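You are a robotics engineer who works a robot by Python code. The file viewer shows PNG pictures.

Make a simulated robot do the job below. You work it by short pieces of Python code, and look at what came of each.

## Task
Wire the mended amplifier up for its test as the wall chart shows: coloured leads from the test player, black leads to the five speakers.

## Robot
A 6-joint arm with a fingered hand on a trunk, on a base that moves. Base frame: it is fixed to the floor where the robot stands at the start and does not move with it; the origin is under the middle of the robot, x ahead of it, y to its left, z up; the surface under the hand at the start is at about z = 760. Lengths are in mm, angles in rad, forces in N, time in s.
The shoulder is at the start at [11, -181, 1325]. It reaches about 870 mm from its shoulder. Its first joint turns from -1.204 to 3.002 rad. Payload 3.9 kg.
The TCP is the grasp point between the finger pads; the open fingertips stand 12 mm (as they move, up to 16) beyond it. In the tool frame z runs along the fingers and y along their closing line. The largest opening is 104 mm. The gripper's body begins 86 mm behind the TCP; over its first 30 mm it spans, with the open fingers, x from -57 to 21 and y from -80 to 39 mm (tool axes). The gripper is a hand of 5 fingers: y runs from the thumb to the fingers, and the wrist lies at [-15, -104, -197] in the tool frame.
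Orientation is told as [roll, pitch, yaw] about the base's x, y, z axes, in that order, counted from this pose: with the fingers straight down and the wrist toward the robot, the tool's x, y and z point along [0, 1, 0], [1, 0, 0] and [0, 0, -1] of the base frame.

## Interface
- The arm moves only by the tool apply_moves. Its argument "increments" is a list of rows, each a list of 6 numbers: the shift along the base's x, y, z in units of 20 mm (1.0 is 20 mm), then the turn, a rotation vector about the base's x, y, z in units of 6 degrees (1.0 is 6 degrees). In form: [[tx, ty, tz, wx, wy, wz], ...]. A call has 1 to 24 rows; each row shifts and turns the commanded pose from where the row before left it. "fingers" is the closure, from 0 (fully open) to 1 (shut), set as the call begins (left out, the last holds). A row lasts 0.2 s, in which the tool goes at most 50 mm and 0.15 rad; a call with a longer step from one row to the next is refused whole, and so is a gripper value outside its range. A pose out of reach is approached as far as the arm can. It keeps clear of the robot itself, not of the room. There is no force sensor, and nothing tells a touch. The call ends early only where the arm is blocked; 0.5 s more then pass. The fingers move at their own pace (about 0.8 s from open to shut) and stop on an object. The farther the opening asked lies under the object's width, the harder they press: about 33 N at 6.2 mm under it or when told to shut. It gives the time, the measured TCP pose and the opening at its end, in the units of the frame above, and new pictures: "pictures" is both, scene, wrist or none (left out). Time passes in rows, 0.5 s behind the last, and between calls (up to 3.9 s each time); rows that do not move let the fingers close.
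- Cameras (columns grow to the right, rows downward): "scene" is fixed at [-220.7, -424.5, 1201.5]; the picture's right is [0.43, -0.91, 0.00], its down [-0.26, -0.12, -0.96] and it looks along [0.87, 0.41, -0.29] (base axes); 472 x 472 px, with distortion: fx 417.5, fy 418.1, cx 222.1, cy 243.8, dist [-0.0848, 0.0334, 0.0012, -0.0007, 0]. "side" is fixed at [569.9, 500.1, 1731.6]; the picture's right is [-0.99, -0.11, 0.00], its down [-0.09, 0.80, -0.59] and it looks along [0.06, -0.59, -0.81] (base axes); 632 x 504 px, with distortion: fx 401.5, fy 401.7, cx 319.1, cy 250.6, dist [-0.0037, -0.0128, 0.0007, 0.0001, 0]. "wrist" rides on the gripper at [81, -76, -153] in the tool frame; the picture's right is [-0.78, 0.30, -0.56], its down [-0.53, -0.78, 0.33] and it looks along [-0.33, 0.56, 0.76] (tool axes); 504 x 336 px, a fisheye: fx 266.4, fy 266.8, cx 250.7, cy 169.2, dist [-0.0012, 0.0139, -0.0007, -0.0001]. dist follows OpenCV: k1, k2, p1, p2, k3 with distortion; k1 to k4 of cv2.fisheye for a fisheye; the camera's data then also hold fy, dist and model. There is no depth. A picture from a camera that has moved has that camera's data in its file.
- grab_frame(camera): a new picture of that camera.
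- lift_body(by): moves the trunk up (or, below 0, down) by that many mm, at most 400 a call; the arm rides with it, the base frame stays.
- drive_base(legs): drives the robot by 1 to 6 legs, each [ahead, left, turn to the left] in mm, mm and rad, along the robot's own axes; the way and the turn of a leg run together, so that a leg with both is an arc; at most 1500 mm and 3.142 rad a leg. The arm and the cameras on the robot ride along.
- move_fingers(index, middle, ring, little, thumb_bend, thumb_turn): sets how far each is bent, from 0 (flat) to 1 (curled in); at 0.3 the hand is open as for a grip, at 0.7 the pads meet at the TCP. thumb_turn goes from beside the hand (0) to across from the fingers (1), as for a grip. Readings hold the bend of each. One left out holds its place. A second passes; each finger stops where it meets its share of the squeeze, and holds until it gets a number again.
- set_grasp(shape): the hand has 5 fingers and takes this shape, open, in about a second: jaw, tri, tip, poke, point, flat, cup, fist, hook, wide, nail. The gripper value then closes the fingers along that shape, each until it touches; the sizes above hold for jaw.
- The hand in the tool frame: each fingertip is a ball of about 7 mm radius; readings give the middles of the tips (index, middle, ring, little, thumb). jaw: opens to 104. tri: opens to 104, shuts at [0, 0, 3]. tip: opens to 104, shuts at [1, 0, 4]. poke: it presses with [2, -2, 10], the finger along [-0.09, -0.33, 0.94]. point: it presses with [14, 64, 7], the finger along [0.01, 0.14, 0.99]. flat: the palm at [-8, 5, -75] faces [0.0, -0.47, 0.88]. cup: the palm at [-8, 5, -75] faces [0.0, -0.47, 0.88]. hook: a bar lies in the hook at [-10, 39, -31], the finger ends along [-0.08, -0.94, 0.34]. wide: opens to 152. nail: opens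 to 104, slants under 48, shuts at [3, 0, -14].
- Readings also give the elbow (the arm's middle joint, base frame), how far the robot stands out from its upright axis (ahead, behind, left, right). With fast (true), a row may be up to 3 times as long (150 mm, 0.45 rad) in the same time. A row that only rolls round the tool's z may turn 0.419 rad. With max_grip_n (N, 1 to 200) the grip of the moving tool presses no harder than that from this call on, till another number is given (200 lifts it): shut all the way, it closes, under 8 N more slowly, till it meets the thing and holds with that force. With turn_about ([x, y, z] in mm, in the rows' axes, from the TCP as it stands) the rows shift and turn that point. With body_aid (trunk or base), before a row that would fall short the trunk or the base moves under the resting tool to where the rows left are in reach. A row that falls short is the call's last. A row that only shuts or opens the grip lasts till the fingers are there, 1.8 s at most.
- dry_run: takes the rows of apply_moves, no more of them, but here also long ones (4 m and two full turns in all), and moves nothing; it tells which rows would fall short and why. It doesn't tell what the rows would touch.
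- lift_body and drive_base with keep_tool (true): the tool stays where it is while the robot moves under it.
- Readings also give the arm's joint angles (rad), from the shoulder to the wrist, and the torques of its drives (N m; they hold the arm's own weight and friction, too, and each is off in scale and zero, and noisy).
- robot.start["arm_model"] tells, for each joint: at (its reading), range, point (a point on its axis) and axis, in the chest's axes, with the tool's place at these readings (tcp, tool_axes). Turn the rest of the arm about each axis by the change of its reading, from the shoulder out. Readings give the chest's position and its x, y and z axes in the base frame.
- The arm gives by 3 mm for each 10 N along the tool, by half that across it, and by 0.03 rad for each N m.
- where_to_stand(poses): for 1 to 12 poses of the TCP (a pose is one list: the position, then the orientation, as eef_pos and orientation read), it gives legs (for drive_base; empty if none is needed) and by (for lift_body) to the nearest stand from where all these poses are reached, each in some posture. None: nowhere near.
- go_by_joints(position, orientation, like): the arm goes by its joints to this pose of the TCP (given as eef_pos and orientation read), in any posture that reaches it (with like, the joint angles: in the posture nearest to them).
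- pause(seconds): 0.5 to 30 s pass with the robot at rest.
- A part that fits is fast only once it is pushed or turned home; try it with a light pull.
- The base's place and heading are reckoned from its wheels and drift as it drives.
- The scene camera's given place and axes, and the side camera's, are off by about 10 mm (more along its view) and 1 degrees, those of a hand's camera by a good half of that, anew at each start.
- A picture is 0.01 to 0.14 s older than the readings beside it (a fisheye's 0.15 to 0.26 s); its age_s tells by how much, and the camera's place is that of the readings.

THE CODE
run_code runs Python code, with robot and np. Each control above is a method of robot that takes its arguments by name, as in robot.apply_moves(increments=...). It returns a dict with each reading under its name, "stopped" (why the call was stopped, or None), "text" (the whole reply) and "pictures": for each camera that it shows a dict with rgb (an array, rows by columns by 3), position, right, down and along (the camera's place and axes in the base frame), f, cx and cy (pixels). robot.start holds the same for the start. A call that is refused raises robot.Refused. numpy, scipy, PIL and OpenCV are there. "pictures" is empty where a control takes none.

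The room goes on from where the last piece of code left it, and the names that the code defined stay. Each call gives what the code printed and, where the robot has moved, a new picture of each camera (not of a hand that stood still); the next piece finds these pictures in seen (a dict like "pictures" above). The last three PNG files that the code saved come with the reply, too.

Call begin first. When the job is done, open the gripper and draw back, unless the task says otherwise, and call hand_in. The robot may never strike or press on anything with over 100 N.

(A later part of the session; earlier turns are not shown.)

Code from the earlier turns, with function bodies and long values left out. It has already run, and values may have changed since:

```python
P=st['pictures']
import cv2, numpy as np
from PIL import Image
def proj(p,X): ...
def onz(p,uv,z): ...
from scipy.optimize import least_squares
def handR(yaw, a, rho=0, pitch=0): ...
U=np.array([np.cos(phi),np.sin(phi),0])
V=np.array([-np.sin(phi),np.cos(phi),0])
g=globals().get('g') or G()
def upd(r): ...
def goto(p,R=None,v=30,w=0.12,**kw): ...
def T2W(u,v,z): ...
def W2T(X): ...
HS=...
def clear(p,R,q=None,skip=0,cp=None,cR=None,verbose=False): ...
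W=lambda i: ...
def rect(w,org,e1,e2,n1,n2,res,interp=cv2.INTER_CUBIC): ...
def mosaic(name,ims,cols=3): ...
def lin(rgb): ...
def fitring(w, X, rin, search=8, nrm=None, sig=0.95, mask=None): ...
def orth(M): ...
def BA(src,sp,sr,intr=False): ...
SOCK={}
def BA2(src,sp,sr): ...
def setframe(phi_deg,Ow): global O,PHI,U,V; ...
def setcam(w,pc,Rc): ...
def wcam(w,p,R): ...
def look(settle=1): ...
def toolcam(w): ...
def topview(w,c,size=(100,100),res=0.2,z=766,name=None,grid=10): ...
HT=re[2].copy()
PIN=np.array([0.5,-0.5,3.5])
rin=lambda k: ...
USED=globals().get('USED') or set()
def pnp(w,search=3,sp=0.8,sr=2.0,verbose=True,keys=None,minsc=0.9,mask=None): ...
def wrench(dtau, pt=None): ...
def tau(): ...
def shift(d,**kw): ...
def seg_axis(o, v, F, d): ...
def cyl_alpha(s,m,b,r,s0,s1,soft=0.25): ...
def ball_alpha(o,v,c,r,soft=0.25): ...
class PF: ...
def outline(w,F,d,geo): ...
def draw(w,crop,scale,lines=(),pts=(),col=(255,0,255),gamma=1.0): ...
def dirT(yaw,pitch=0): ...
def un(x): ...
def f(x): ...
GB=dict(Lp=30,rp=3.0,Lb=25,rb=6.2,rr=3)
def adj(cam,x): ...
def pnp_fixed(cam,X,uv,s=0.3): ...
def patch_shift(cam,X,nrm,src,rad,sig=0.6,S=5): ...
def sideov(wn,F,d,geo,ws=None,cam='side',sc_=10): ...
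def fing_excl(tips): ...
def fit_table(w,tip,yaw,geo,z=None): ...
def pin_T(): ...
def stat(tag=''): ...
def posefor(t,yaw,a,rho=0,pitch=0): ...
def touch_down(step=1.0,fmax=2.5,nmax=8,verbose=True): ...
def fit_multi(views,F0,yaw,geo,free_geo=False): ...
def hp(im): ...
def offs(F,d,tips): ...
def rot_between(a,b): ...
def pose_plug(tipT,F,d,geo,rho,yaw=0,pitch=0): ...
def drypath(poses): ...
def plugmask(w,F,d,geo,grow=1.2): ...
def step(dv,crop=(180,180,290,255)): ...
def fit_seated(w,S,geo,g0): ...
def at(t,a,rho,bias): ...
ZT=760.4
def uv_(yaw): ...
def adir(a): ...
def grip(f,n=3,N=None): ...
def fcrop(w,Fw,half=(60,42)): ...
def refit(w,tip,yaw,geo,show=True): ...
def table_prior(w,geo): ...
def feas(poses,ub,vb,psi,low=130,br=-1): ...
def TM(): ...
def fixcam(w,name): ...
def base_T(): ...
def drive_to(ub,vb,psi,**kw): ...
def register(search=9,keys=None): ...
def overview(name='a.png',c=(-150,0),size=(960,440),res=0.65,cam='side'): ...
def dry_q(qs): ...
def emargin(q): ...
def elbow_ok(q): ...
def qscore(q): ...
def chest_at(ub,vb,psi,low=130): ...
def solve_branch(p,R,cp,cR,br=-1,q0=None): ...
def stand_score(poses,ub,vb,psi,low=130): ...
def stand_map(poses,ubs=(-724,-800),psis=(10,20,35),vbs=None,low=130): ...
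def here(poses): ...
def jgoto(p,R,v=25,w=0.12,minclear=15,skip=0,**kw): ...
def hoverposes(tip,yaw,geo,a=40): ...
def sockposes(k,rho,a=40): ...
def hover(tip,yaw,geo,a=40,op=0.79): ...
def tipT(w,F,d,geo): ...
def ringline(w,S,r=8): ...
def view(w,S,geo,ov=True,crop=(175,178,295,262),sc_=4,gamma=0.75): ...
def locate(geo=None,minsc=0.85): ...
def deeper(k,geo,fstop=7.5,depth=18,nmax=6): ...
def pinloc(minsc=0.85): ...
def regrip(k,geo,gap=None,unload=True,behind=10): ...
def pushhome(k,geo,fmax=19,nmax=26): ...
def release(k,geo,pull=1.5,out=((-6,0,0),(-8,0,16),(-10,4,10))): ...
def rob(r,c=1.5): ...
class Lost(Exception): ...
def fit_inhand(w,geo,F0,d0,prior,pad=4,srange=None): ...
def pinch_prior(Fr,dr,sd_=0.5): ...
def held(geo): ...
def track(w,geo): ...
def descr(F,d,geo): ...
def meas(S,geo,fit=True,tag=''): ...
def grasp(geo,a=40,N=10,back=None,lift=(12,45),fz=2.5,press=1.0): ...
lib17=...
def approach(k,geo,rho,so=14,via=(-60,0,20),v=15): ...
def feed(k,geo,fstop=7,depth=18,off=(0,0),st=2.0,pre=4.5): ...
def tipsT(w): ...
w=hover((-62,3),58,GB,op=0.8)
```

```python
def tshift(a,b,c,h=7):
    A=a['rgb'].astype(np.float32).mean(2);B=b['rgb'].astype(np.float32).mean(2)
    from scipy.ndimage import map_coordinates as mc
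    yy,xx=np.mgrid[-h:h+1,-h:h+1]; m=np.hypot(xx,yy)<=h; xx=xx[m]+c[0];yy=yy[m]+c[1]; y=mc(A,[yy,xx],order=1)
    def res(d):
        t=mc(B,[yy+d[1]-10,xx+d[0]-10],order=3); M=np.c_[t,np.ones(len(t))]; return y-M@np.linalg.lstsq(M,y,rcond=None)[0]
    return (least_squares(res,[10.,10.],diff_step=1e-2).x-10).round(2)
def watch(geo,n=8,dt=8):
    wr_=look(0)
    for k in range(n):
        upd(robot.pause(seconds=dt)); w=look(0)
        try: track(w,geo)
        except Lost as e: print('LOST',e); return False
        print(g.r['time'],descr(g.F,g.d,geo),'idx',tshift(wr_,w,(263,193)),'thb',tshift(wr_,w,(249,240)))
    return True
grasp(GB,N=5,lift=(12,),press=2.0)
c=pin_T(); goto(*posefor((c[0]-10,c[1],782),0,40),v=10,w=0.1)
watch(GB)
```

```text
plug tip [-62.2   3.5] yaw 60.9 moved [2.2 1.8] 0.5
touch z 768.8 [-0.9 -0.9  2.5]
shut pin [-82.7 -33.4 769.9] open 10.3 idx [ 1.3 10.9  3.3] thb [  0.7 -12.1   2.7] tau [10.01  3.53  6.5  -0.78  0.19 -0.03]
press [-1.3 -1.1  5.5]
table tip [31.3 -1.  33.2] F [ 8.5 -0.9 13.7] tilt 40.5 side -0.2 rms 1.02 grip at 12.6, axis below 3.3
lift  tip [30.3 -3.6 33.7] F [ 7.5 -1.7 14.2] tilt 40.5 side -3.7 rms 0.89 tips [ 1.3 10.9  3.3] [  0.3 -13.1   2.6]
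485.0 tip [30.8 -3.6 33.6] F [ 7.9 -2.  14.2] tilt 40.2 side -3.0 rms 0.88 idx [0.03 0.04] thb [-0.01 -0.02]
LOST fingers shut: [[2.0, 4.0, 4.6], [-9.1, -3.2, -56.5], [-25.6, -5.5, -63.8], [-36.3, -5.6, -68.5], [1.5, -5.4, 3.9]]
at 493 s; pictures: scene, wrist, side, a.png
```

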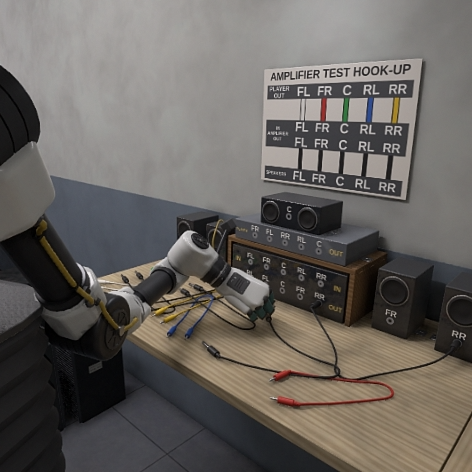

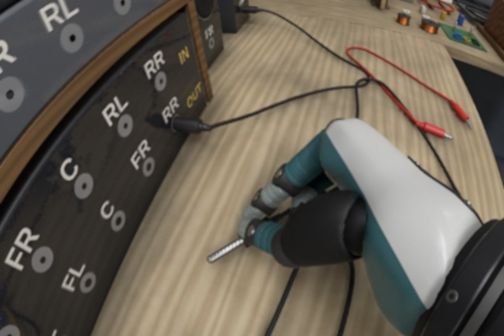

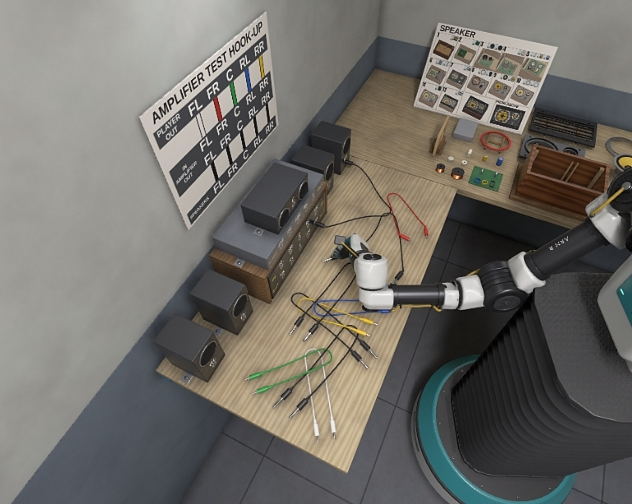

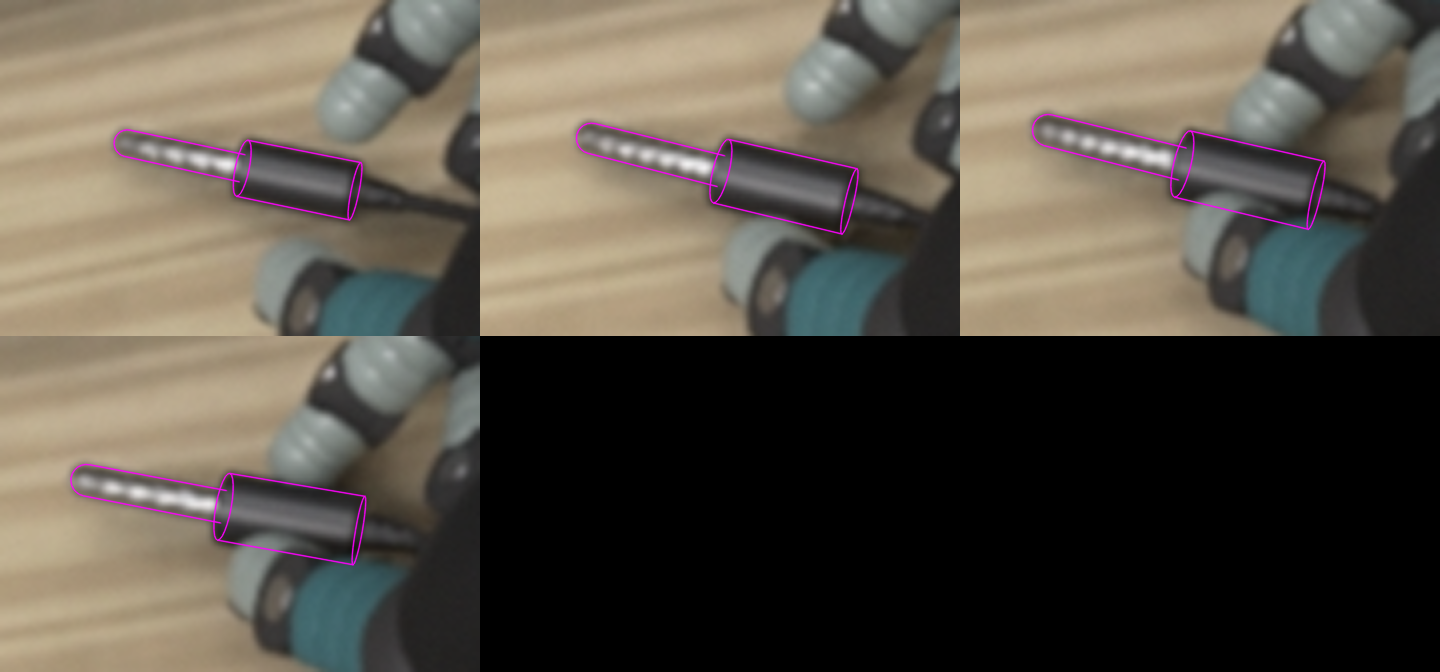

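```python
lib18 = r'''
def grasp(geo,a=40,f=None,N=200,back=None,lift=(12,45),fz=2.5,press=1.0):
    back=geo['Lb']/2 if back is None else back; f=f or geo['f']
    FT,yw=g.FT,g.yw; c=FT-back*uv_(yw); ims=[]
    goto(*posefor((c[0],c[1],788),yw,a),v=10); goto(*posefor((c[0],c[1],775),yw,a),v=6)
    w=look(); tip,yw2=refit(w,(FT+geo['Lp']*uv_(yw))[:2],yw,geo); ims.append(g.im)
    if np.linalg.norm(g.FT-FT)>4: print('fit jumped'); mosaic('a.png',ims); return False
    c=g.FT-back*uv_(yw2); p,R=posefor((c[0],c[1],772),yw2,a); goto(p,R,v=6); t0=tau()
    Fz=touch_down(fmax=fz,verbose=False); z0=pin_T()[2]
    grip(geo['pre'],2,N); shift((0,0,-press)); grip(f,3,N); print('touch z %.1f'%z0,'press',wrench(tau()-t0).round(1),'tips',g.r['fingertips'][0],g.r['fingertips'][4])
    wb=look(0); a0=adir(a); wp=pnp(wb,verbose=False)
    if wp['nr']>=3: wb=wp
    g.FA,g.dA,s=fit_inhand(wb,geo,PIN+a0*back+3*np.array([-a0[2],0,a0[0]]),a0,table_prior(wb,geo)); g.F,g.d=g.FA.copy(),g.dA.copy()
    print('table',descr(g.F,g.d,geo),offs(g.F,g.d,wb['tips'])); ims.append(draw(wb,(180,178,300,262),4,outline(toolcam(wb),g.F,g.d,geo))); mosaic('a.png',ims)
    for dz in lift:
        shift((0,0,dz),n=3); w=look(0); track(w,geo); t=w['tips']; print('lift ',descr(g.F,g.d,geo),'tips',t[0],t[4])
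    ims.append(draw(w,(180,178,300,262),4,outline(toolcam(w),g.F,g.d,geo))); mosaic('a.png',ims); g.gims=ims
    return True
'''
open('lib18.py','w').write(lib18); exec(lib18)
GB['f']=0.905; GB['pre']=0.84
shift((0,0,25),n=2); grip(0.8,3); w=look()
t=W2T(onz(w,[(0,0)],766)[0])
jgoto(*posefor((-105,-25,835),55,40)); w=look(); topview(w,(-90,-25),(140,100),0.3,name='b.png');
```

```text
at 499 s; pictures: scene, wrist, side, b.png
```

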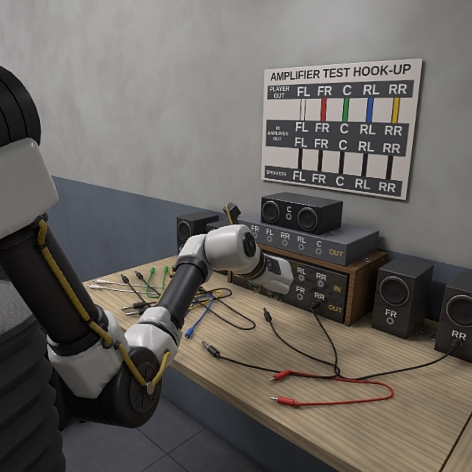

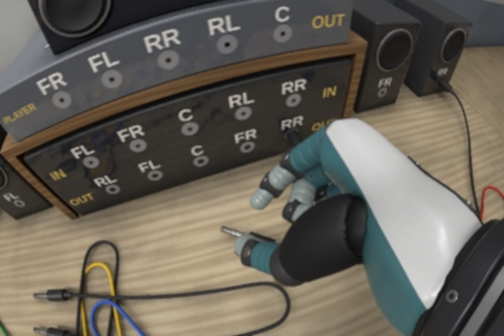

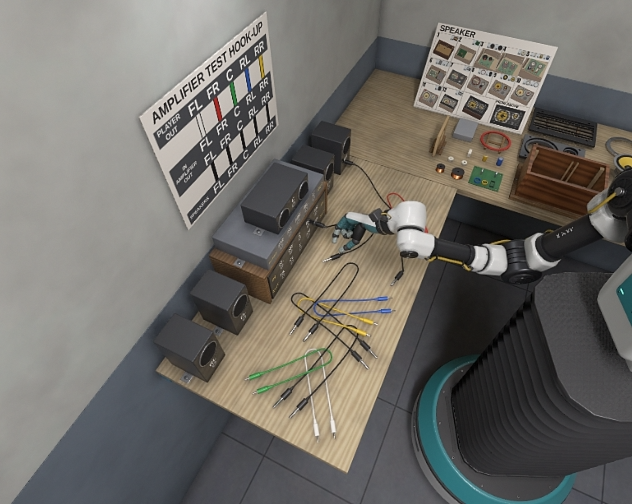

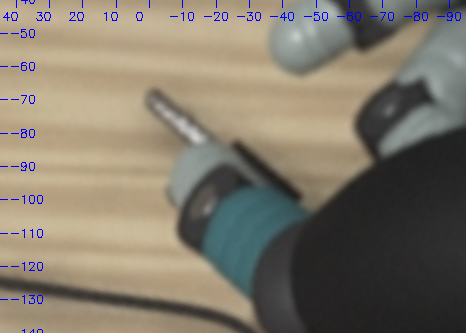

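```python
w=hover((-68,1),50,GB,op=0.8); refit(w,(-68,1),50,GB)
if grasp(GB,lift=(12,),press=2.0):
    c=pin_T(); goto(*posefor((c[0]-5,c[1],782),0,40),v=10,w=0.1)
    watch(GB,n=6,dt=10)
```

```text
plug tip [-69.3  -0. ] yaw 49.7 moved [-1.3 -1. ] -0.3
plug tip [-69.6   0.4] yaw 50.2 moved [-0.3  0.5] 0.5
touch z 769.3 press [-1.2  0.8  7.1] tips [1.0, 10.0, 2.6] [1.5, -11.0, 2.5]
table tip [32.1 -3.3 32.7] F [ 9.4 -1.  13.3] tilt 40.4 side -4.4 rms 1.05 grip at 13.1, axis below 2.9
lift  tip [29.6 -2.2 34.4] F [ 7.5 -0.9 14.1] tilt 42.7 side -2.3 rms 0.98 tips [ 0.9 10.6  2.9] [  0.7 -11.5   2.3]
LOST plug moved: tip [34.   8.3 24.5] F [ 8.7 -2.9 12.8] tilt 25.0 side 21.9 rms 0.94
at 524 s; pictures: scene, wrist, side, a.png, c.png
```

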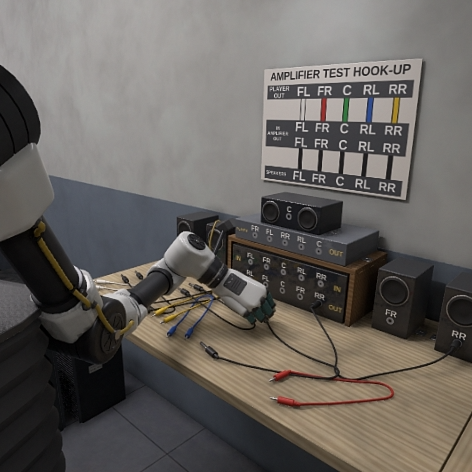

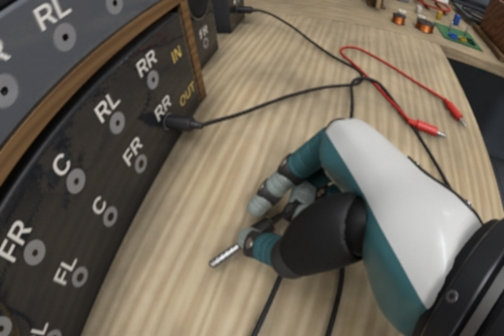

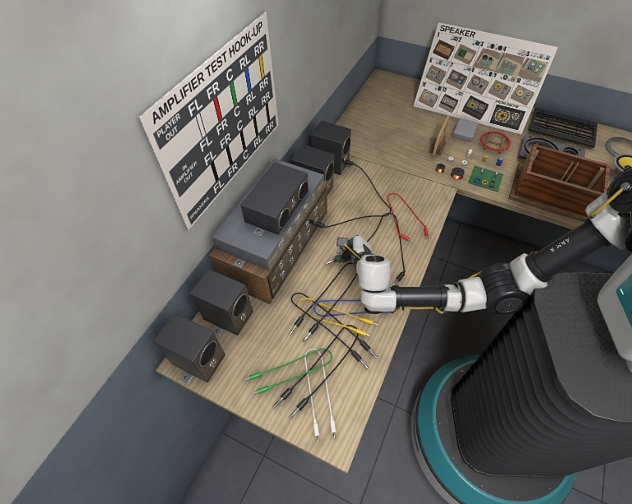

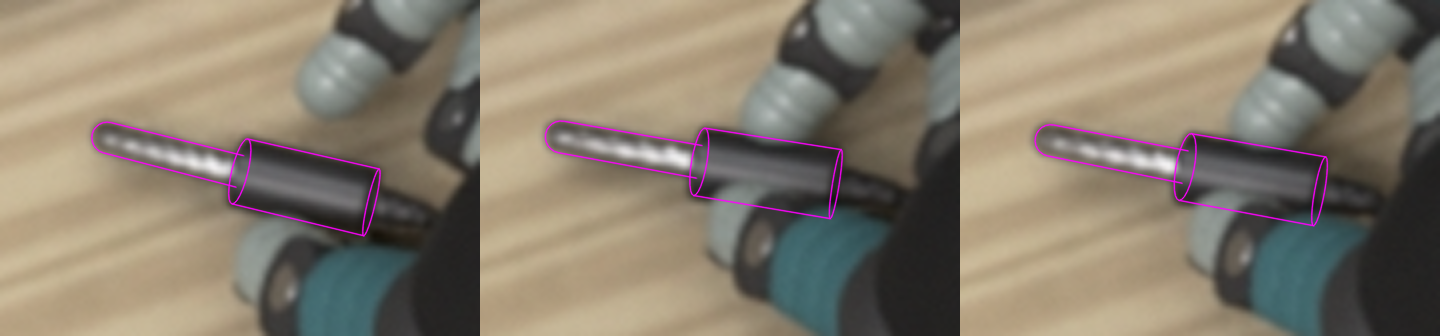

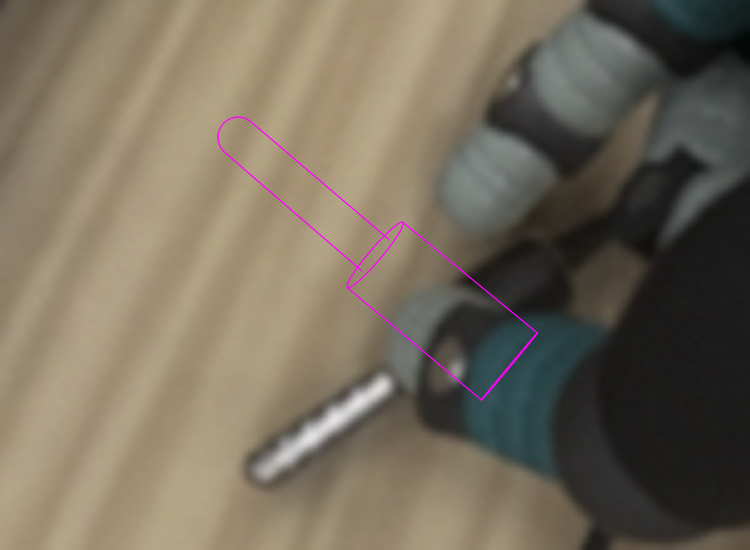

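```python
HS_TIP=HS.copy()
def setshape(s):
    global PIN,SHAPE,HS
    SHAPE=s; upd(robot.set_grasp(shape=s))
    PIN=np.array([0.5,-0.5,3.5]) if s=='tip' else np.array([2.7,-0.3,-14.4])
    HS=HS_TIP.copy()
    if s=='nail': HS[:4]=[[3,13,-14,7],[3,-13,-14.5,7],[3,32,-22,9],[3,-32,-19,9]]
def fing_excl(tips):
    i,t=np.array(tips[0]),np.array(tips[4])
    if SHAPE=='nail': return [(i,9),(i+[0,8,-3],9.5),(i+[0,16,-7],10),(t,9.5),(t+[0,-8,-2],10),(t+[0,-16,-4],11),(t+[0,-20,-20],14),(t+[0,-18,-40],22),(np.array([-9.,0,-35]),11)]
    return [(i,9.5),(i+[1,6,-7],10),(t,10.5),(t+[0,-6,-8],11.5),(t+[0,-12,-18],12),(t+[0,-15,-35],16),(t+[0,-15,-55],22),(np.array([-9.,0,-35]),11)]
SHAPE='tip'
shift((0,0,50),n=3); setshape('nail'); grip(0.8,5)
w=hover((-70,1),50,GB,a=30,op=0.8); topview(w,(-90,-25),(140,100),0.3,name='b.png'); refit(w,(-70,1),50,GB); Image.fromarray(g.im).save('a.png')
```

```text
plug tip [-75.7   1.3] yaw 57.1 moved [-5.7  0.3] 7.1
at 533 s; pictures: scene, wrist, side, b.png, a.png
```

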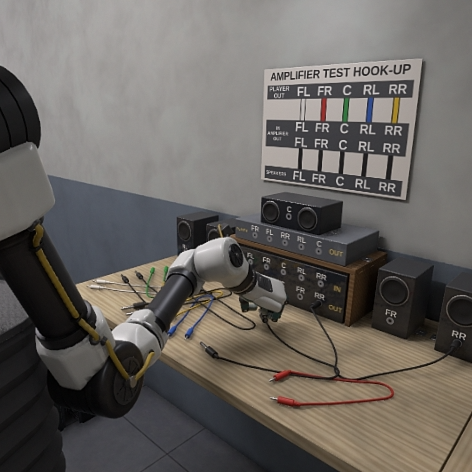

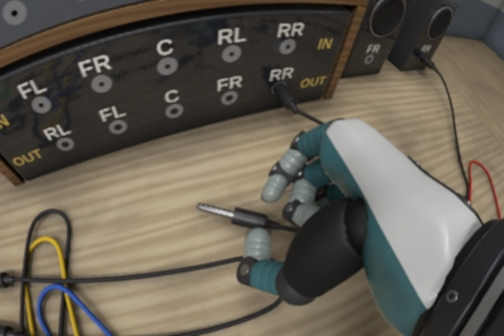

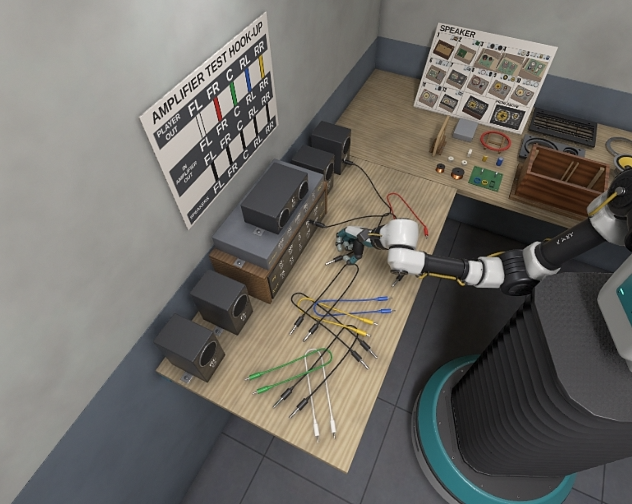

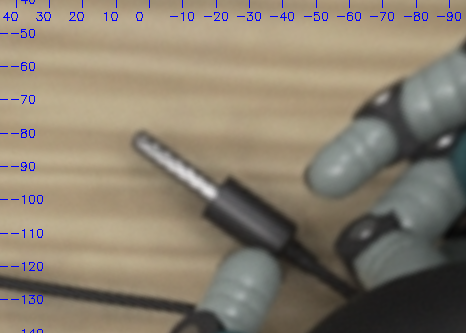

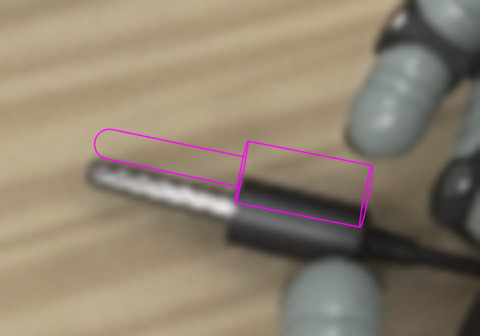

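```python
lib19 = r'''
def handmask(w):
    tc=toolcam(w); m=np.ones(w['rgb'].shape[:2],np.uint8)
    cv2.fillPoly(m,[np.array([(283,140),(330,116),(365,117),(504,215),(504,336),(385,336),(355,268),(290,305),(268,270),(283,215)],np.int32)],0)
    for c,r in fing_excl(w['tips']):
        q=proj(tc,np.array(c,float))[0]; cv2.circle(m,(int(q[0]),int(q[1])),int(r/np.linalg.norm(c-HT)*266),0,-1)
    return m
def coarse(w,tip,yaw,geo,rng_=16,dyaw=28):
    res=0.5; L=geo['Lp']+geo['Lb']; c=np.array([tip[0],tip[1],0])-L/2*uv_(yaw); n=int((L+2*rng_+24)/res)|1
    X=T2W(c[0],c[1],ZT+geo['rb']); im=rect(w,X,-V,-U,n,n,res).astype(np.float32)
    m3=dict(w); m3['rgb']=handmask(w)*255; ok=(rect(m3,X,-V,-U,n,n,res,cv2.INTER_LINEAR)>250).astype(np.float32)
    s=im.sum(2)+12; ch=np.stack([(im[...,0]-im[...,2])/s,(im[...,1]-(im[...,0]+im[...,2])/2)/s],-1); bg=np.median(ch[ok>0],0)
    f=np.clip(np.linalg.norm(ch-bg,axis=2)/0.08,0,1)*ok
    best=(-9,); k=int((L+14)/res)|1; a,b=np.meshgrid(-(np.arange(k)-k//2)*res,-(np.arange(k)-k//2)*res)
    for y in np.arange(yaw-dyaw,yaw+dyaw+.1,4):
        d=uv_(y); al=b*d[0]+a*d[1]; ac=np.abs(-b*d[1]+a*d[0]); s_=al-L/2+geo['Lp']
        ins=((ac<geo['rb'])&(s_<0)&(s_>-geo['Lb']))|((ac<geo['rp'])&(s_>=0)&(s_<geo['Lp'])); ins=ins.astype(np.float32)
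        out=cv2.dilate(ins,np.ones((15,15),np.uint8))-ins
        Ni=cv2.matchTemplate(ok,ins,cv2.TM_CCORR);No=cv2.matchTemplate(ok,out,cv2.TM_CCORR)
        sc=cv2.matchTemplate(f,ins,cv2.TM_CCORR)/(Ni+0.15*ins.sum())-cv2.matchTemplate(f,out,cv2.TM_CCORR)/(No+1)
        i,j=np.unravel_index(sc.argmax(),sc.shape)
        if sc[i,j]>best[0]: h=sc.shape[0]//2; best=(sc[i,j],c[:2]+np.array([-(i-h)*res,-(j-h)*res])+L/2*d[:2],y)
    return best
def find(w,tip,yaw,geo,**kw):
    sc,t,y=coarse(w,tip,yaw,geo,**kw); print('coarse %.2f'%sc,t.round(1),y,end=' '); return refit(w,t,y,geo)
'''
open('lib19.py','w').write(lib19); exec(lib19)
find(w,(-70,1),50,GB)
if grasp(GB,a=30,f=1.0,N=8,lift=(12,),press=1.0):
    c=pin_T(); goto(*posefor((c[0]+5,c[1],784),0,30),v=10,w=0.1)
    watch(GB,n=6,dt=10)
```

```text
coarse 0.62 [-81.5   4.2] 54.0 plug tip [-81.5   4.5] yaw 54.0 moved [0.  0.3] -0.0
plug tip [-81.1   4.4] yaw 54.2 moved [ 0.4 -0.2] 0.3
touch z 769.2 press [-1.6 -0.2  2.9] tips [3.2, 9.7, -14.0] [3.6, -13.8, -15.2]
table tip [38.8 -5.5  8.2] F [12.9 -3.3 -6.8] tilt 30.1 side -4.2 rms 1.04 grip at 12.2, axis below 1.9
lift  tip [38.3 -5.5  9.6] F [12.6 -3.  -5.6] tilt 30.6 side -4.7 rms 0.94 tips [  3.4   9.7 -12.4] [  3.6 -13.8 -15.2]
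557.6 tip [38.1 -6.5 10. ] F [12.6 -3.4 -5.6] tilt 31.4 side -6.0 rms 1.07 idx [-0.01 -0.  ] thb [-0.11  0.08]
567.6 tip [38.2 -6.6  9.8] F [12.7 -3.5 -5.7] tilt 31.3 side -5.9 rms 1.01 idx [0.01 0.03] thb [-0.09  0.03]
577.6 tip [38.2 -6.6  9.8] F [12.7 -3.5 -5.7] tilt 31.3 side -5.9 rms 1.07 idx [-0.02  0.07] thb [-0.06  0.05]
587.6 tip [38.2 -6.6  9.8] F [12.7 -3.5 -5.7] tilt 31.3 side -5.9 rms 0.95 idx [0.02 0.06] thb [-0.07  0.01]
597.6 tip [38.2 -6.6  9.8] F [12.7 -3.5 -5.7] tilt 31.3 side -6.0 rms 1.10 idx [0. 0.] thb [-0.1   0.05]
607.6 tip [38.2 -6.6  9.8] F [12.7 -3.5 -5.7] tilt 31.3 side -6.0 rms 0.97 idx [0.02 0.04] thb [-0.07  0.01]
at 608 s; pictures: scene, wrist, side, a.png
```

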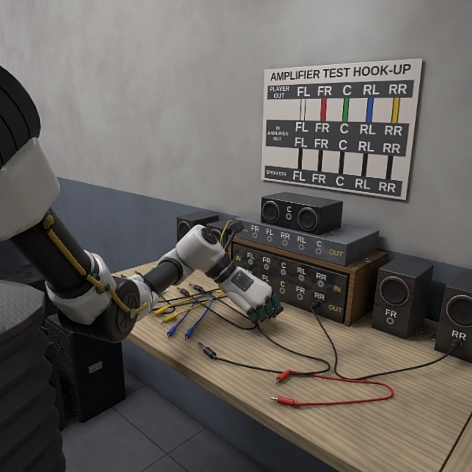

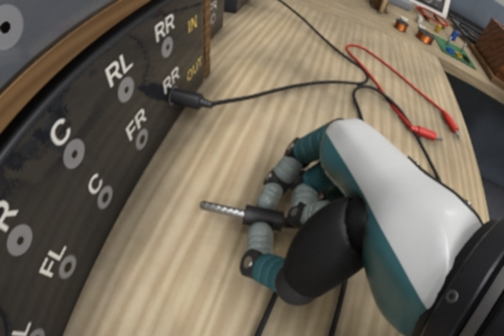

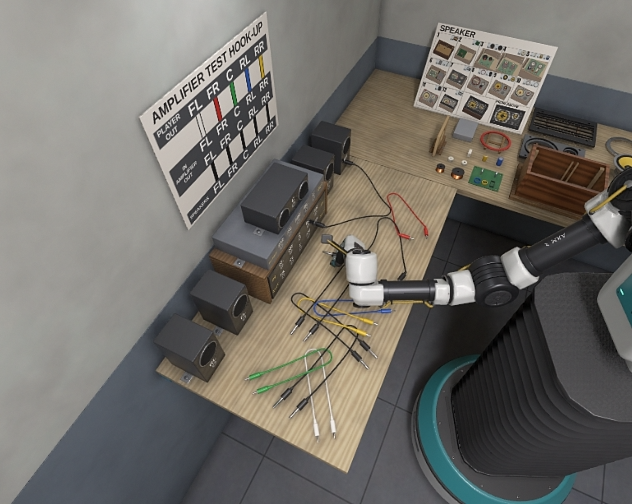

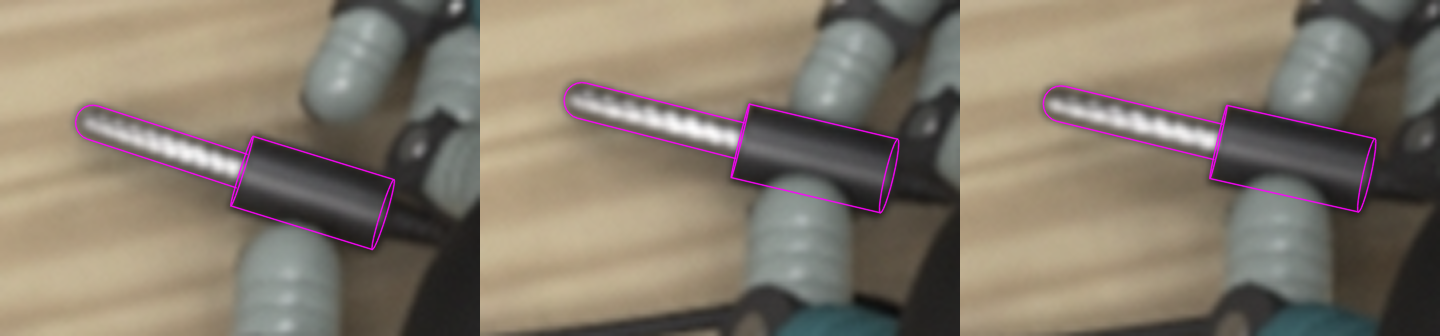

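```python
S=SOCK['oFR']; ps=pose_plug(S+[14,0,0],g.F,g.d,GB,8); print(clear(*ps,skip=4),here([ps]))
shift((0,0,25),n=3); approach('oFR',GB,8,so=18); rel,Fz=feed('oFR',GB,depth=13)
```

```text
(13.1, 'spkC', 20) [np.float64(0.07)]
 rings 6 tip [38.3 -6.8  9.4] F [12.6 -3.6 -5.7] tilt 30.5 side -6.1 rms 0.95 | rel [-30.2  -0.4   0.9] ang [-0.1  1. ]
 rings 7 tip [38.7 -7.2  8.8] F [12.8 -3.9 -6.1] tilt 29.8 side -6.4 rms 0.78 | rel [-18.1  -0.    1.7] ang [0.1 0.4]
 rings 7 tip [38.7 -7.2  8.8] F [12.8 -3.9 -6.1] tilt 29.8 side -6.4 rms 0.86 | rel [-17.7   0.    0.3] ang [0.1 0.4]
 rings 4  | rel [-4.8 -0.1 -0.1] ang [-0.   0.3]
-2.7(0.0,-1.1):-0.7 -0.4(0.5,-0.0):-0.4 1.0(0.0,-0.5):-0.5 3.1(0.4,-0.5):-0.3 5.2(0.5,-0.5):-0.8 7.4(-0.1,-1.0):-0.3 9.4(-0.6,-0.1):-0.1 10.6(0.5,0.6):1.4 13.6(0.2,0.2):0.7
 pin [-30.7 -53.9 796.2] open 6.5 idx [  3.4   9.7 -12.4] thb [  3.7 -13.9 -15.4] tau [20.13  1.33  8.73 -1.78  0.29  0.16]
at 623 s; pictures: scene, wrist, side, a.png
```

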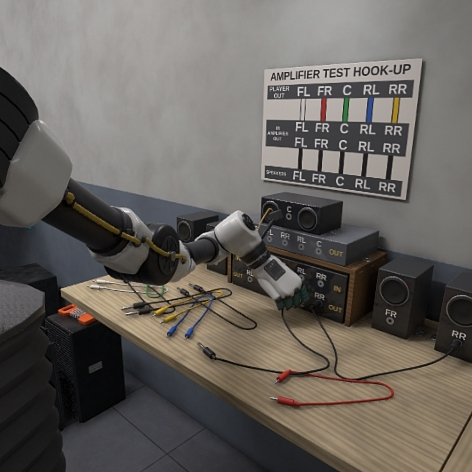

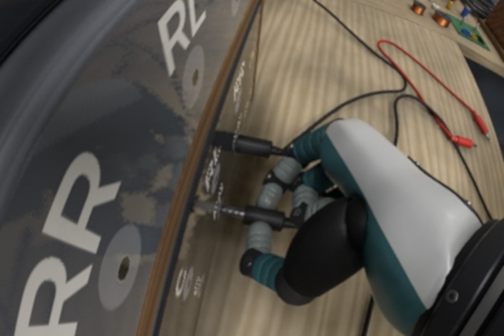

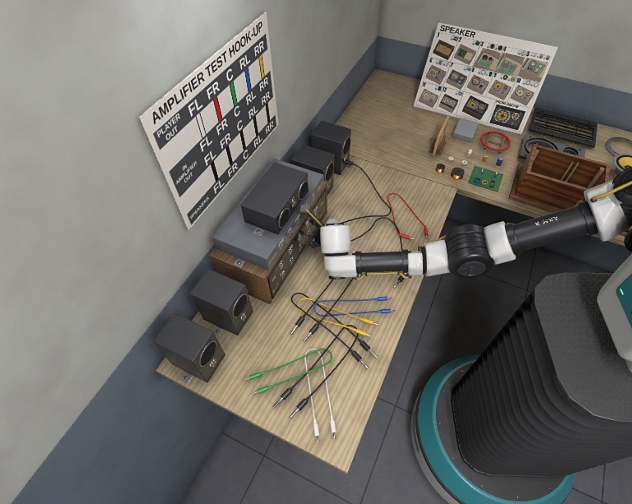

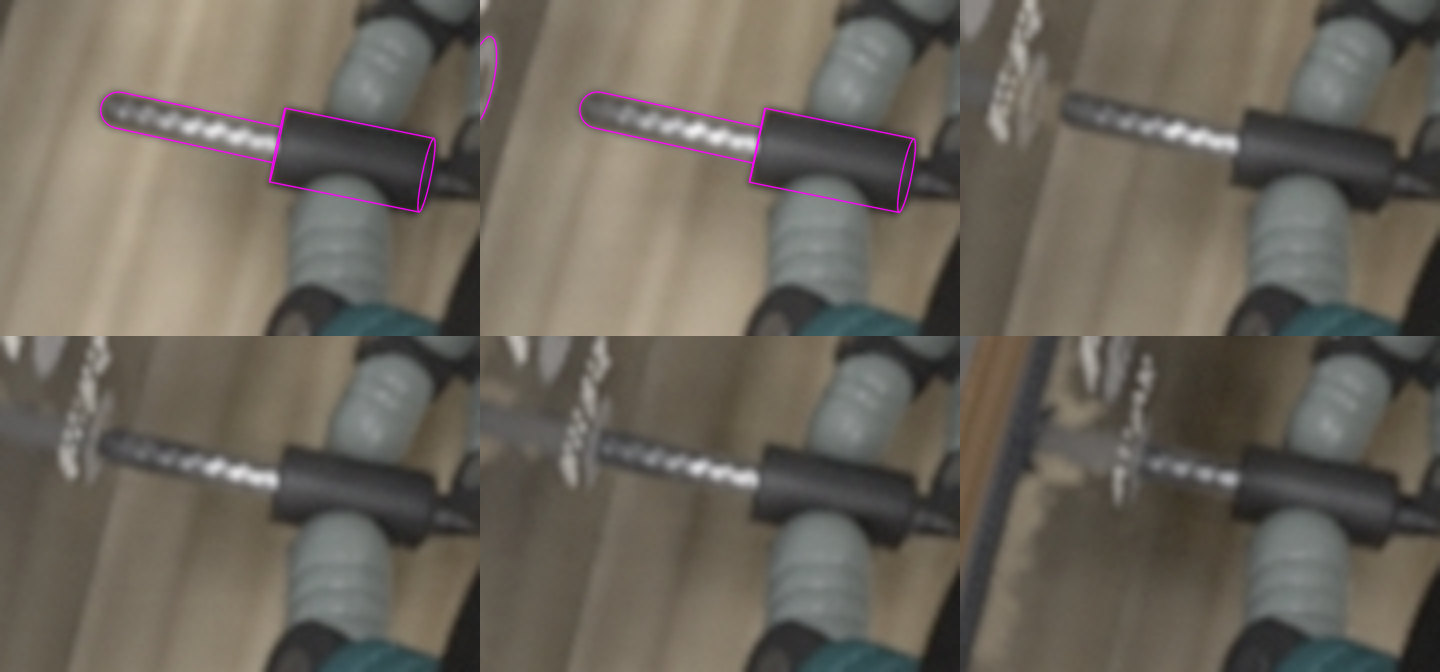

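```python
lib20 = r'''
def letgo(k,geo,up=45):
    USED.add(k); Fz=wrench(tau()-g.t0)
    if Fz[0]<-1.5: shift((max(Fz[0]*0.45,-4),0,0))
    grip(geo['rel'],4,200); shift((-4,0,12),n=2); shift((-26,0,up-12),n=3)
def prepush(k,geo,gap,rho=8,a=42,behind=10):
    S=SOCK[k]
    if SHAPE!='tip':
        c=pin_T(); goto(*posefor((S[0]-85,S[1]+5,S[2]+55),0,a,rho),v=15); setshape('tip')
    grip(geo['rel'],4,200)
    tgt=S+[-gap-geo['Lb']-12,0,0]
    goto(*posefor(tgt+[-4,6,22]-g.bias,0,a,rho),v=12); w,e=pinloc()
    gp,dv,dy=fit_seated(w,S,geo,gap); print('gap %.1f dv %.1f yaw %.1f'%(gp,dv,dy),'rings',w['nr'],end='; ')
    g.ims=[draw(w,(155,180,285,267),4,outline(w,T2W(*(S+[-gp,dv,0])),dirT(dy),geo)[:2],gamma=0.75)]; mosaic('a.png',g.ims)
    if abs(gp-gap)>6 or g.seatcost>g.get_max: raise RuntimeError('gap?')
    dv=float(np.clip(dv,-2.5,2.5)) if w['nr']<2 else 0.0
    tgt=S+[-gp-geo['Lb']-behind,dv,geo.get('dz',-0.5)]; shift((tgt-e)*[1,1,0]); shift((0,0,(tgt-e)[2]),n=3); w,e=pinloc()
    for it in range(2):
        if np.hypot(*(tgt-e)[1:])>0.8: shift((tgt-e)*[0.5,0.8,0.8]); w,e=pinloc()
    g.t0=tau(); g.tgt=tgt; grip(0.92,2,15); grip(geo['push'],3,15); print('tips',g.r['fingertips'][0],g.r['fingertips'][4],'F',wrench(tau()-g.t0).round(1)); g.gap=gp
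def fit_seated(w,S,geo,g0):
    ex=[(w['p']+w['R']@np.array(c,float),r) for c,r in fing_excl(w['tips'])]
    def un(x): return T2W(*(S+[-g0+x[0],x[1],0])),dirT(x[2])
    best=None
    for st_ in (-4,0,4):
        x=np.array([st_,0,0.]); pf=PF(w,*un(x),geo,pad=4,excl=ex,srange=(-geo['Lb']-8,-geo['Lb']+14))
        s=least_squares(lambda x:np.r_[pf.res(*un(x-20),geo),(x[1:]-20)/0.5],x+20,diff_step=5e-3,loss='soft_l1',f_scale=2)
        c=s.cost/len(s.fun)
        if best is None or c<best[0]: best=(c,s.x-20)
    x=best[1]; g.seatcost=best[0]; return g0-x[0],x[1],x[2]
g.get_max=9
'''
open('lib20.py','w').write(lib20); exec(lib20)
deeper('oFR',GB,fstop=4,depth=16.5,nmax=2); gap=30-g.rel[0]+0.5
letgo('oFR',GB); prepush('oFR',GB,gap); e,Fz=pushhome('oFR',GB)
```

```text
[15.5 -0.1 -1.2] F-2.4 [17.6 -0.5 -2.1] F-2.9
gap 12.6 dv -0.1 yaw 0.4 rings 11; tips [0.7, 7.3, 3.5] [-0.4, -8.9, 2.8] F [-1.7 -1.2  0.2]
-22.3:3/1 -18.9:5/1 -18.9:8/2 -18.2:10/2 -17.9:11/2 -17.0:14/3 -16.4:16/3 -13.9:17/3 -11.0:14/3 -8.2:12/2 -6.0:13/2 -5.6:16/2 0.2:5/-2 4.9:3/-4
end rel [ 4.3  0.4 -4. ] [-3.   0.3 -4.3]
 pin [-19.8 -51.7 787.6] open 1.3 idx [ 0.  11.1  4.9] thb [ -2.9 -11.8   3.2] tau [21.06  2.82 10.4  -2.47  0.89  0.31]
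at 651 s; pictures: scene, wrist, side, a.png
```

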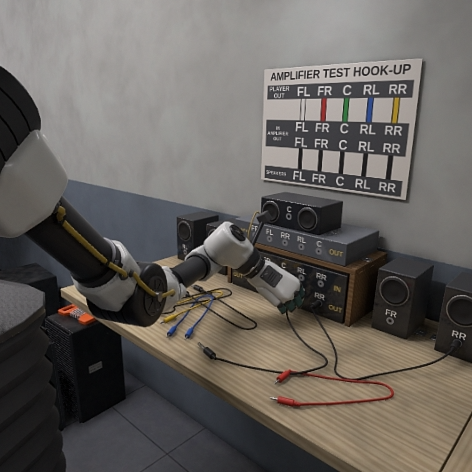

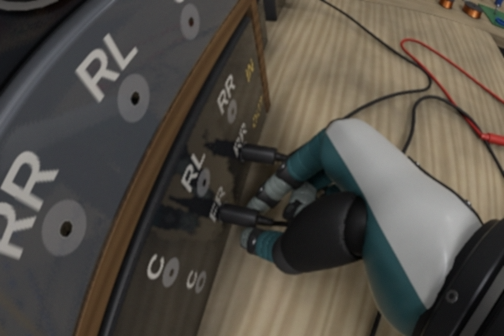

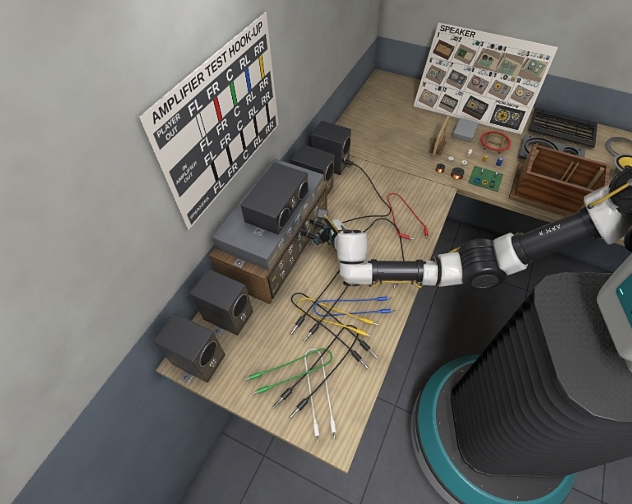

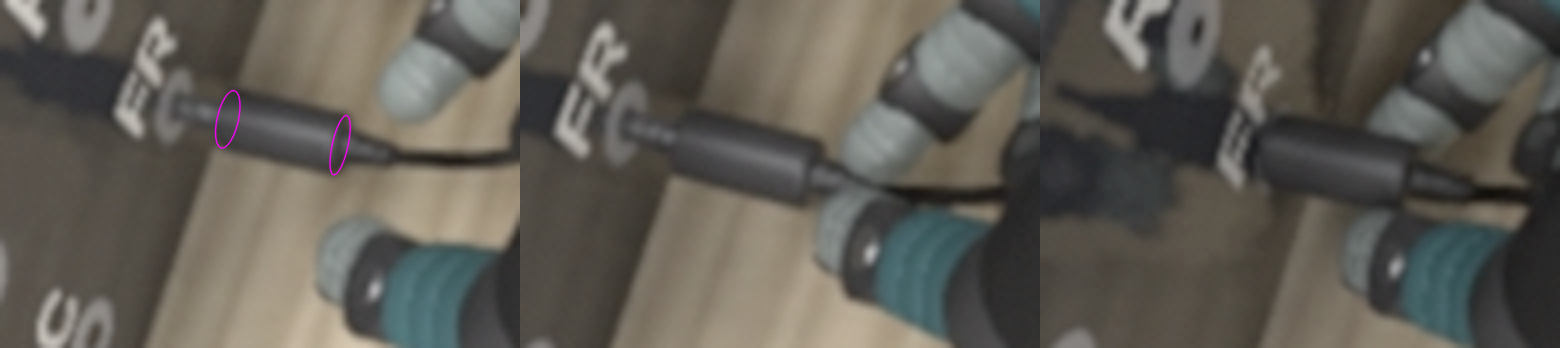

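```python
lib21 = r'''
def pushhome(k,geo,fmax=21,fhome=14,nmax=26,st=1.8):
    S=SOCK[k]; log=[]; w,e=pinloc(); b=e-pin_T(); e0=e.copy(); near=0
    for it in range(nmax):
        c=np.clip((g.tgt-e)*0.5,-0.8,0.8); shift((st,c[1],c[2])); e=pin_T()+b; Fz=wrench(tau()-g.t0); x=e[0]-S[0]+geo['Lb']; log.append('%.1f:%.0f/%.0f'%(x,-Fz[0],Fz[2]))
        if x>-7.0 and Fz[0]<-fhome: near+=1
        if Fz[0]<-fmax or x>-1.5 or near>=1: break
    w,e=pinloc(); print(' '.join(log)); print('end rel',(e-S+[geo['Lb'],0,0]).round(1),Fz.round(1),g.r['fingertips'][0],g.r['fingertips'][4]); g.ims.append(draw(w,(165,175,295,262),4,gamma=0.75)); mosaic('a.png',g.ims)
    return e[0]-S[0]+geo['Lb'],Fz
def release(k,geo,out=((-6,0,0),(-8,0,16),(-6,4,10))):
    S=SOCK[k]; Fz=wrench(tau()-g.t0)
    if Fz[0]<-4: shift(((Fz[0]+3)*0.5,0,0),n=2)
    grip(geo['rel'],3,200)
    for o in out: shift(o,n=2)
    w=locate(None); gp=fit_seated(w,S,geo,0); print('final gap',np.round(gp,1),'rings',w['nr'],'cost %.2f'%g.seatcost)
    g.ims.append(draw(w,(150,180,280,267),4,gamma=0.7)); mosaic('a.png',g.ims[-3:]); return gp
def safe_up(z=860,u=-100):
    c=pin_T(); shift((min(0,u-c[0]),0,max(0,z-c[2])),n=4)
'''
open('lib21.py','w').write(lib21); exec(lib21)
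release('oFR',GB); safe_up(); overview('b.png',c=(-170,-150),size=(600,400));
```

```text
final gap [-0.5  0.1  0.7] rings 9 cost 0.21
at 656 s; pictures: scene, wrist, side, a.png, b.png
```

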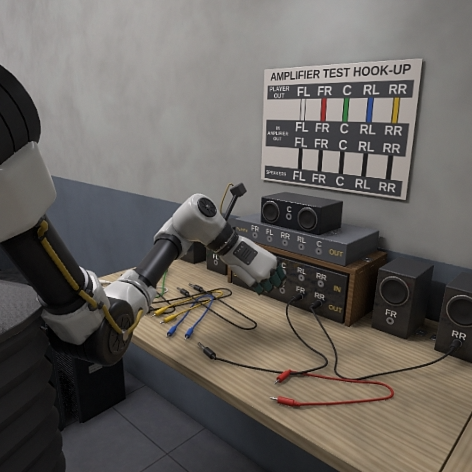

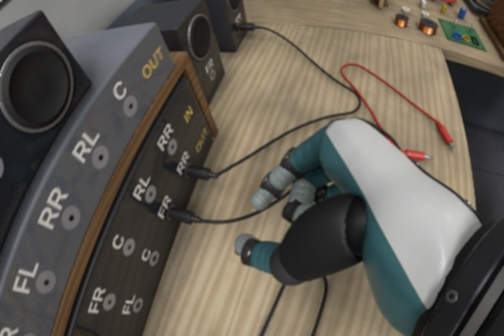

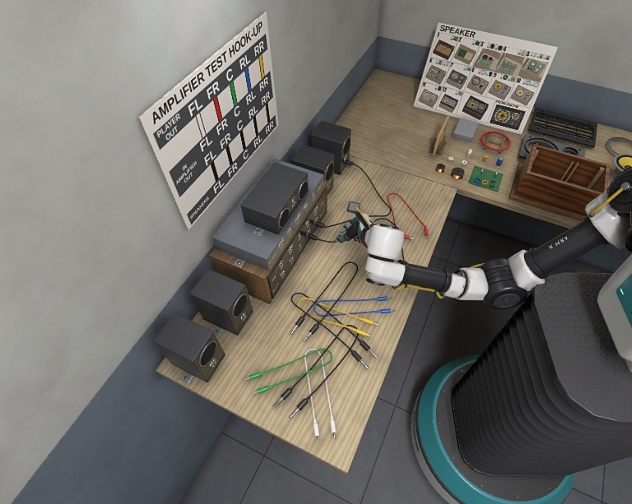

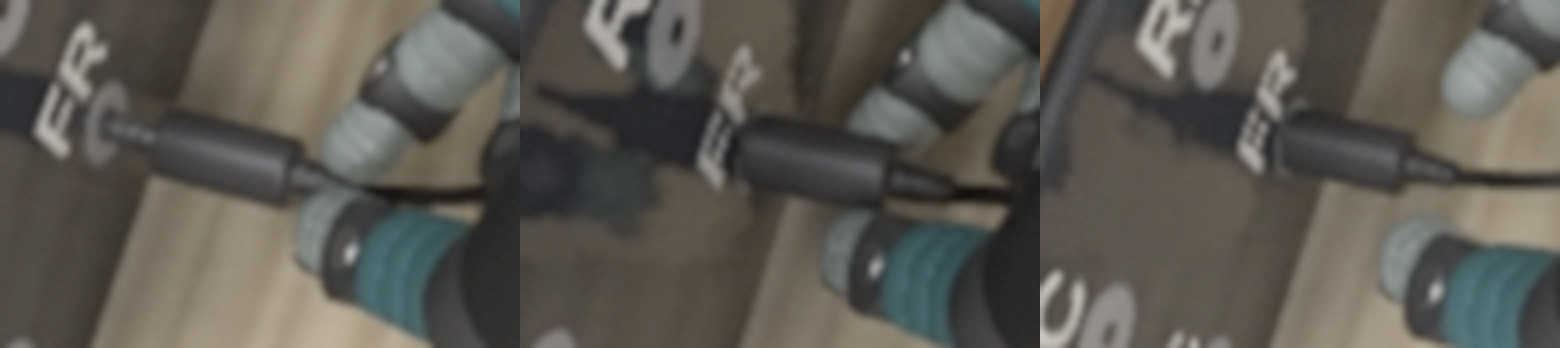

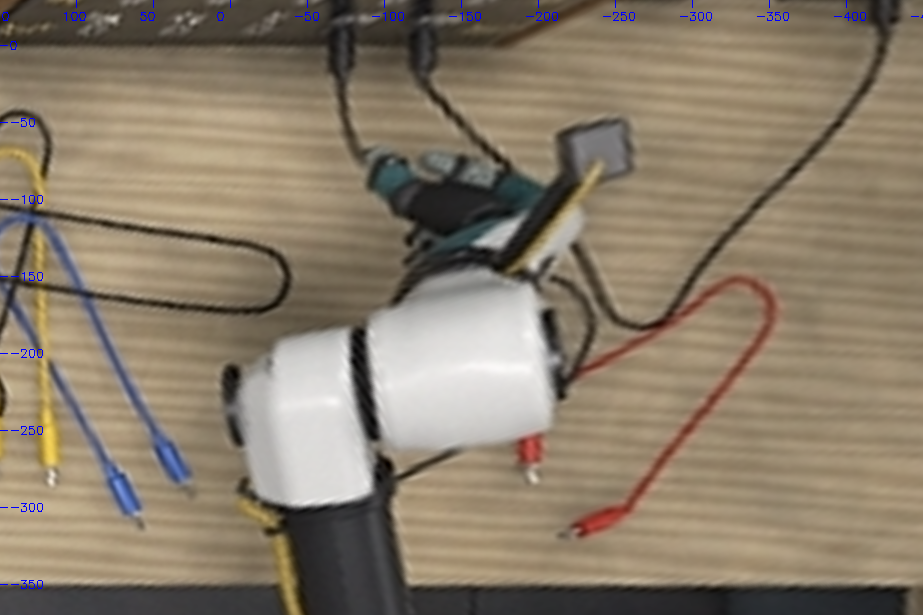

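```python
def px2T(cam,uv,z=766): return W2T(onz(fixcam(dict(P[cam]),cam),uv,z)[0])
a_,b_=px2T('scene',(198,343)),px2T('scene',(214,357)); yaw=np.degrees(np.arctan2(*(a_-b_)[1::-1])); print(a_,b_,yaw)
print(here(hoverposes(a_[:2],yaw,GB,32)+sockposes('sFR',10,32)))
setshape('nail'); grip(0.8,5)
w=hover(a_[:2],yaw,GB,a=32,op=0.8); find(w,a_[:2],yaw,GB); Image.fromarray(g.im).save('a.png')
```

```text
[-285.58   -6.82  765.87] [-299.07  -65.39  765.87] 77.03125604888258
[0.07, 0.17, 0.18, 0.14, np.float64(0.46), np.float64(0.29), np.float64(0.13)]
coarse 0.60 [-285.1   -6.8] 77.03125604888258 plug tip [-285.2   -6.8] yaw 76.9 moved [-0.2  0.1] -0.1
at 665 s; pictures: scene, wrist, side, a.png
```

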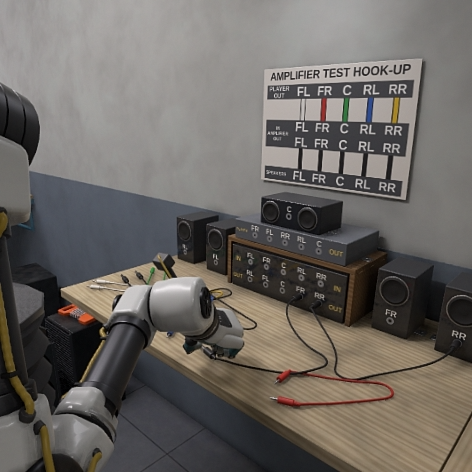

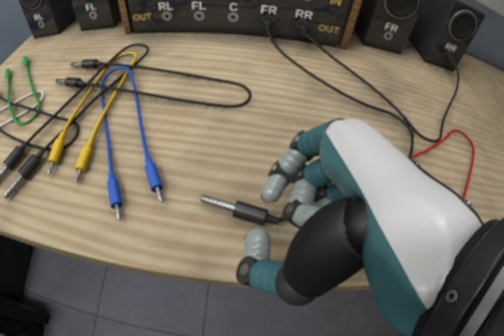

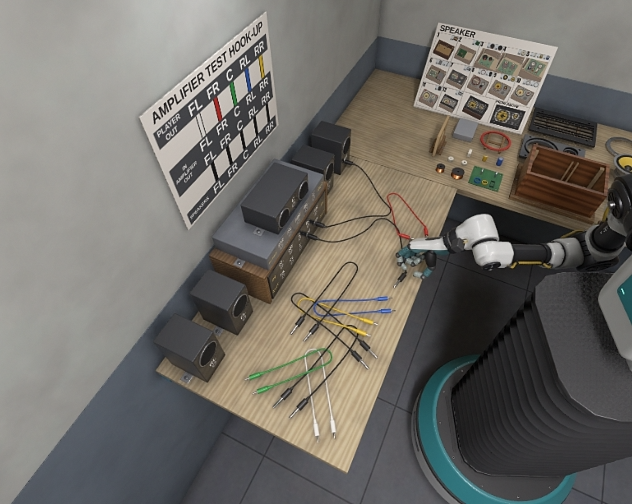

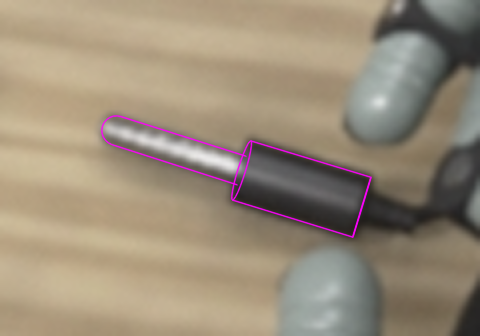

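```python
GB['pre']=0.84
def nailgrasp(geo,a=32,N=8,**kw): return grasp(geo,a=a,f=1.0,N=N,press=1.0,**kw)
def carry(t,yaw,geo,rho=0,v=15,w=0.08):
    if jgoto(*pose_plug(np.array(t,float),g.F,g.d,geo,rho,yaw),v=v,w=w) is None: raise RuntimeError('no path')
    w_=look(0); track(w_,geo); print('carry',descr(g.F,g.d,geo))
if nailgrasp(GB):
    carry((-170,-90,860),50,GB); carry((-100,-220,850),15,GB,5)
```

```text
plug tip [-287.8   -6.9] yaw 77.3 moved [-2.6 -0.2] 0.4
touch z 768.1 press [-0.3 -0.1  3.1] tips [3.0, 11.6, -13.9] [3.2, -13.0, -15.7]
table tip [38.2  2.9  9.5] F [12.6  1.  -6.1] tilt 31.4 side 3.7 rms 1.03 grip at 12.7, axis below 2.5
lift  tip [38.3  0.5  9.3] F [12.4  0.5 -5.8] tilt 30.2 side 0.0 rms 0.81 tips [  3.   11.6 -13.9] [  2.  -12.2 -15. ]
lift  tip [38.3  0.1  9.3] F [12.4  0.3 -5.9] tilt 30.3 side -0.3 rms 0.80 tips [  3.   11.6 -13.9] [  2.  -12.2 -15. ]
carry tip [37.7  0.3 10. ] F [12.1  0.5 -5.6] tilt 31.4 side -0.4 rms 1.08
carry tip [38.   0.1  9.8] F [12.4  0.2 -5.9] tilt 31.5 side -0.2 rms 0.78
at 682 s; pictures: scene, wrist, side, a.png
```

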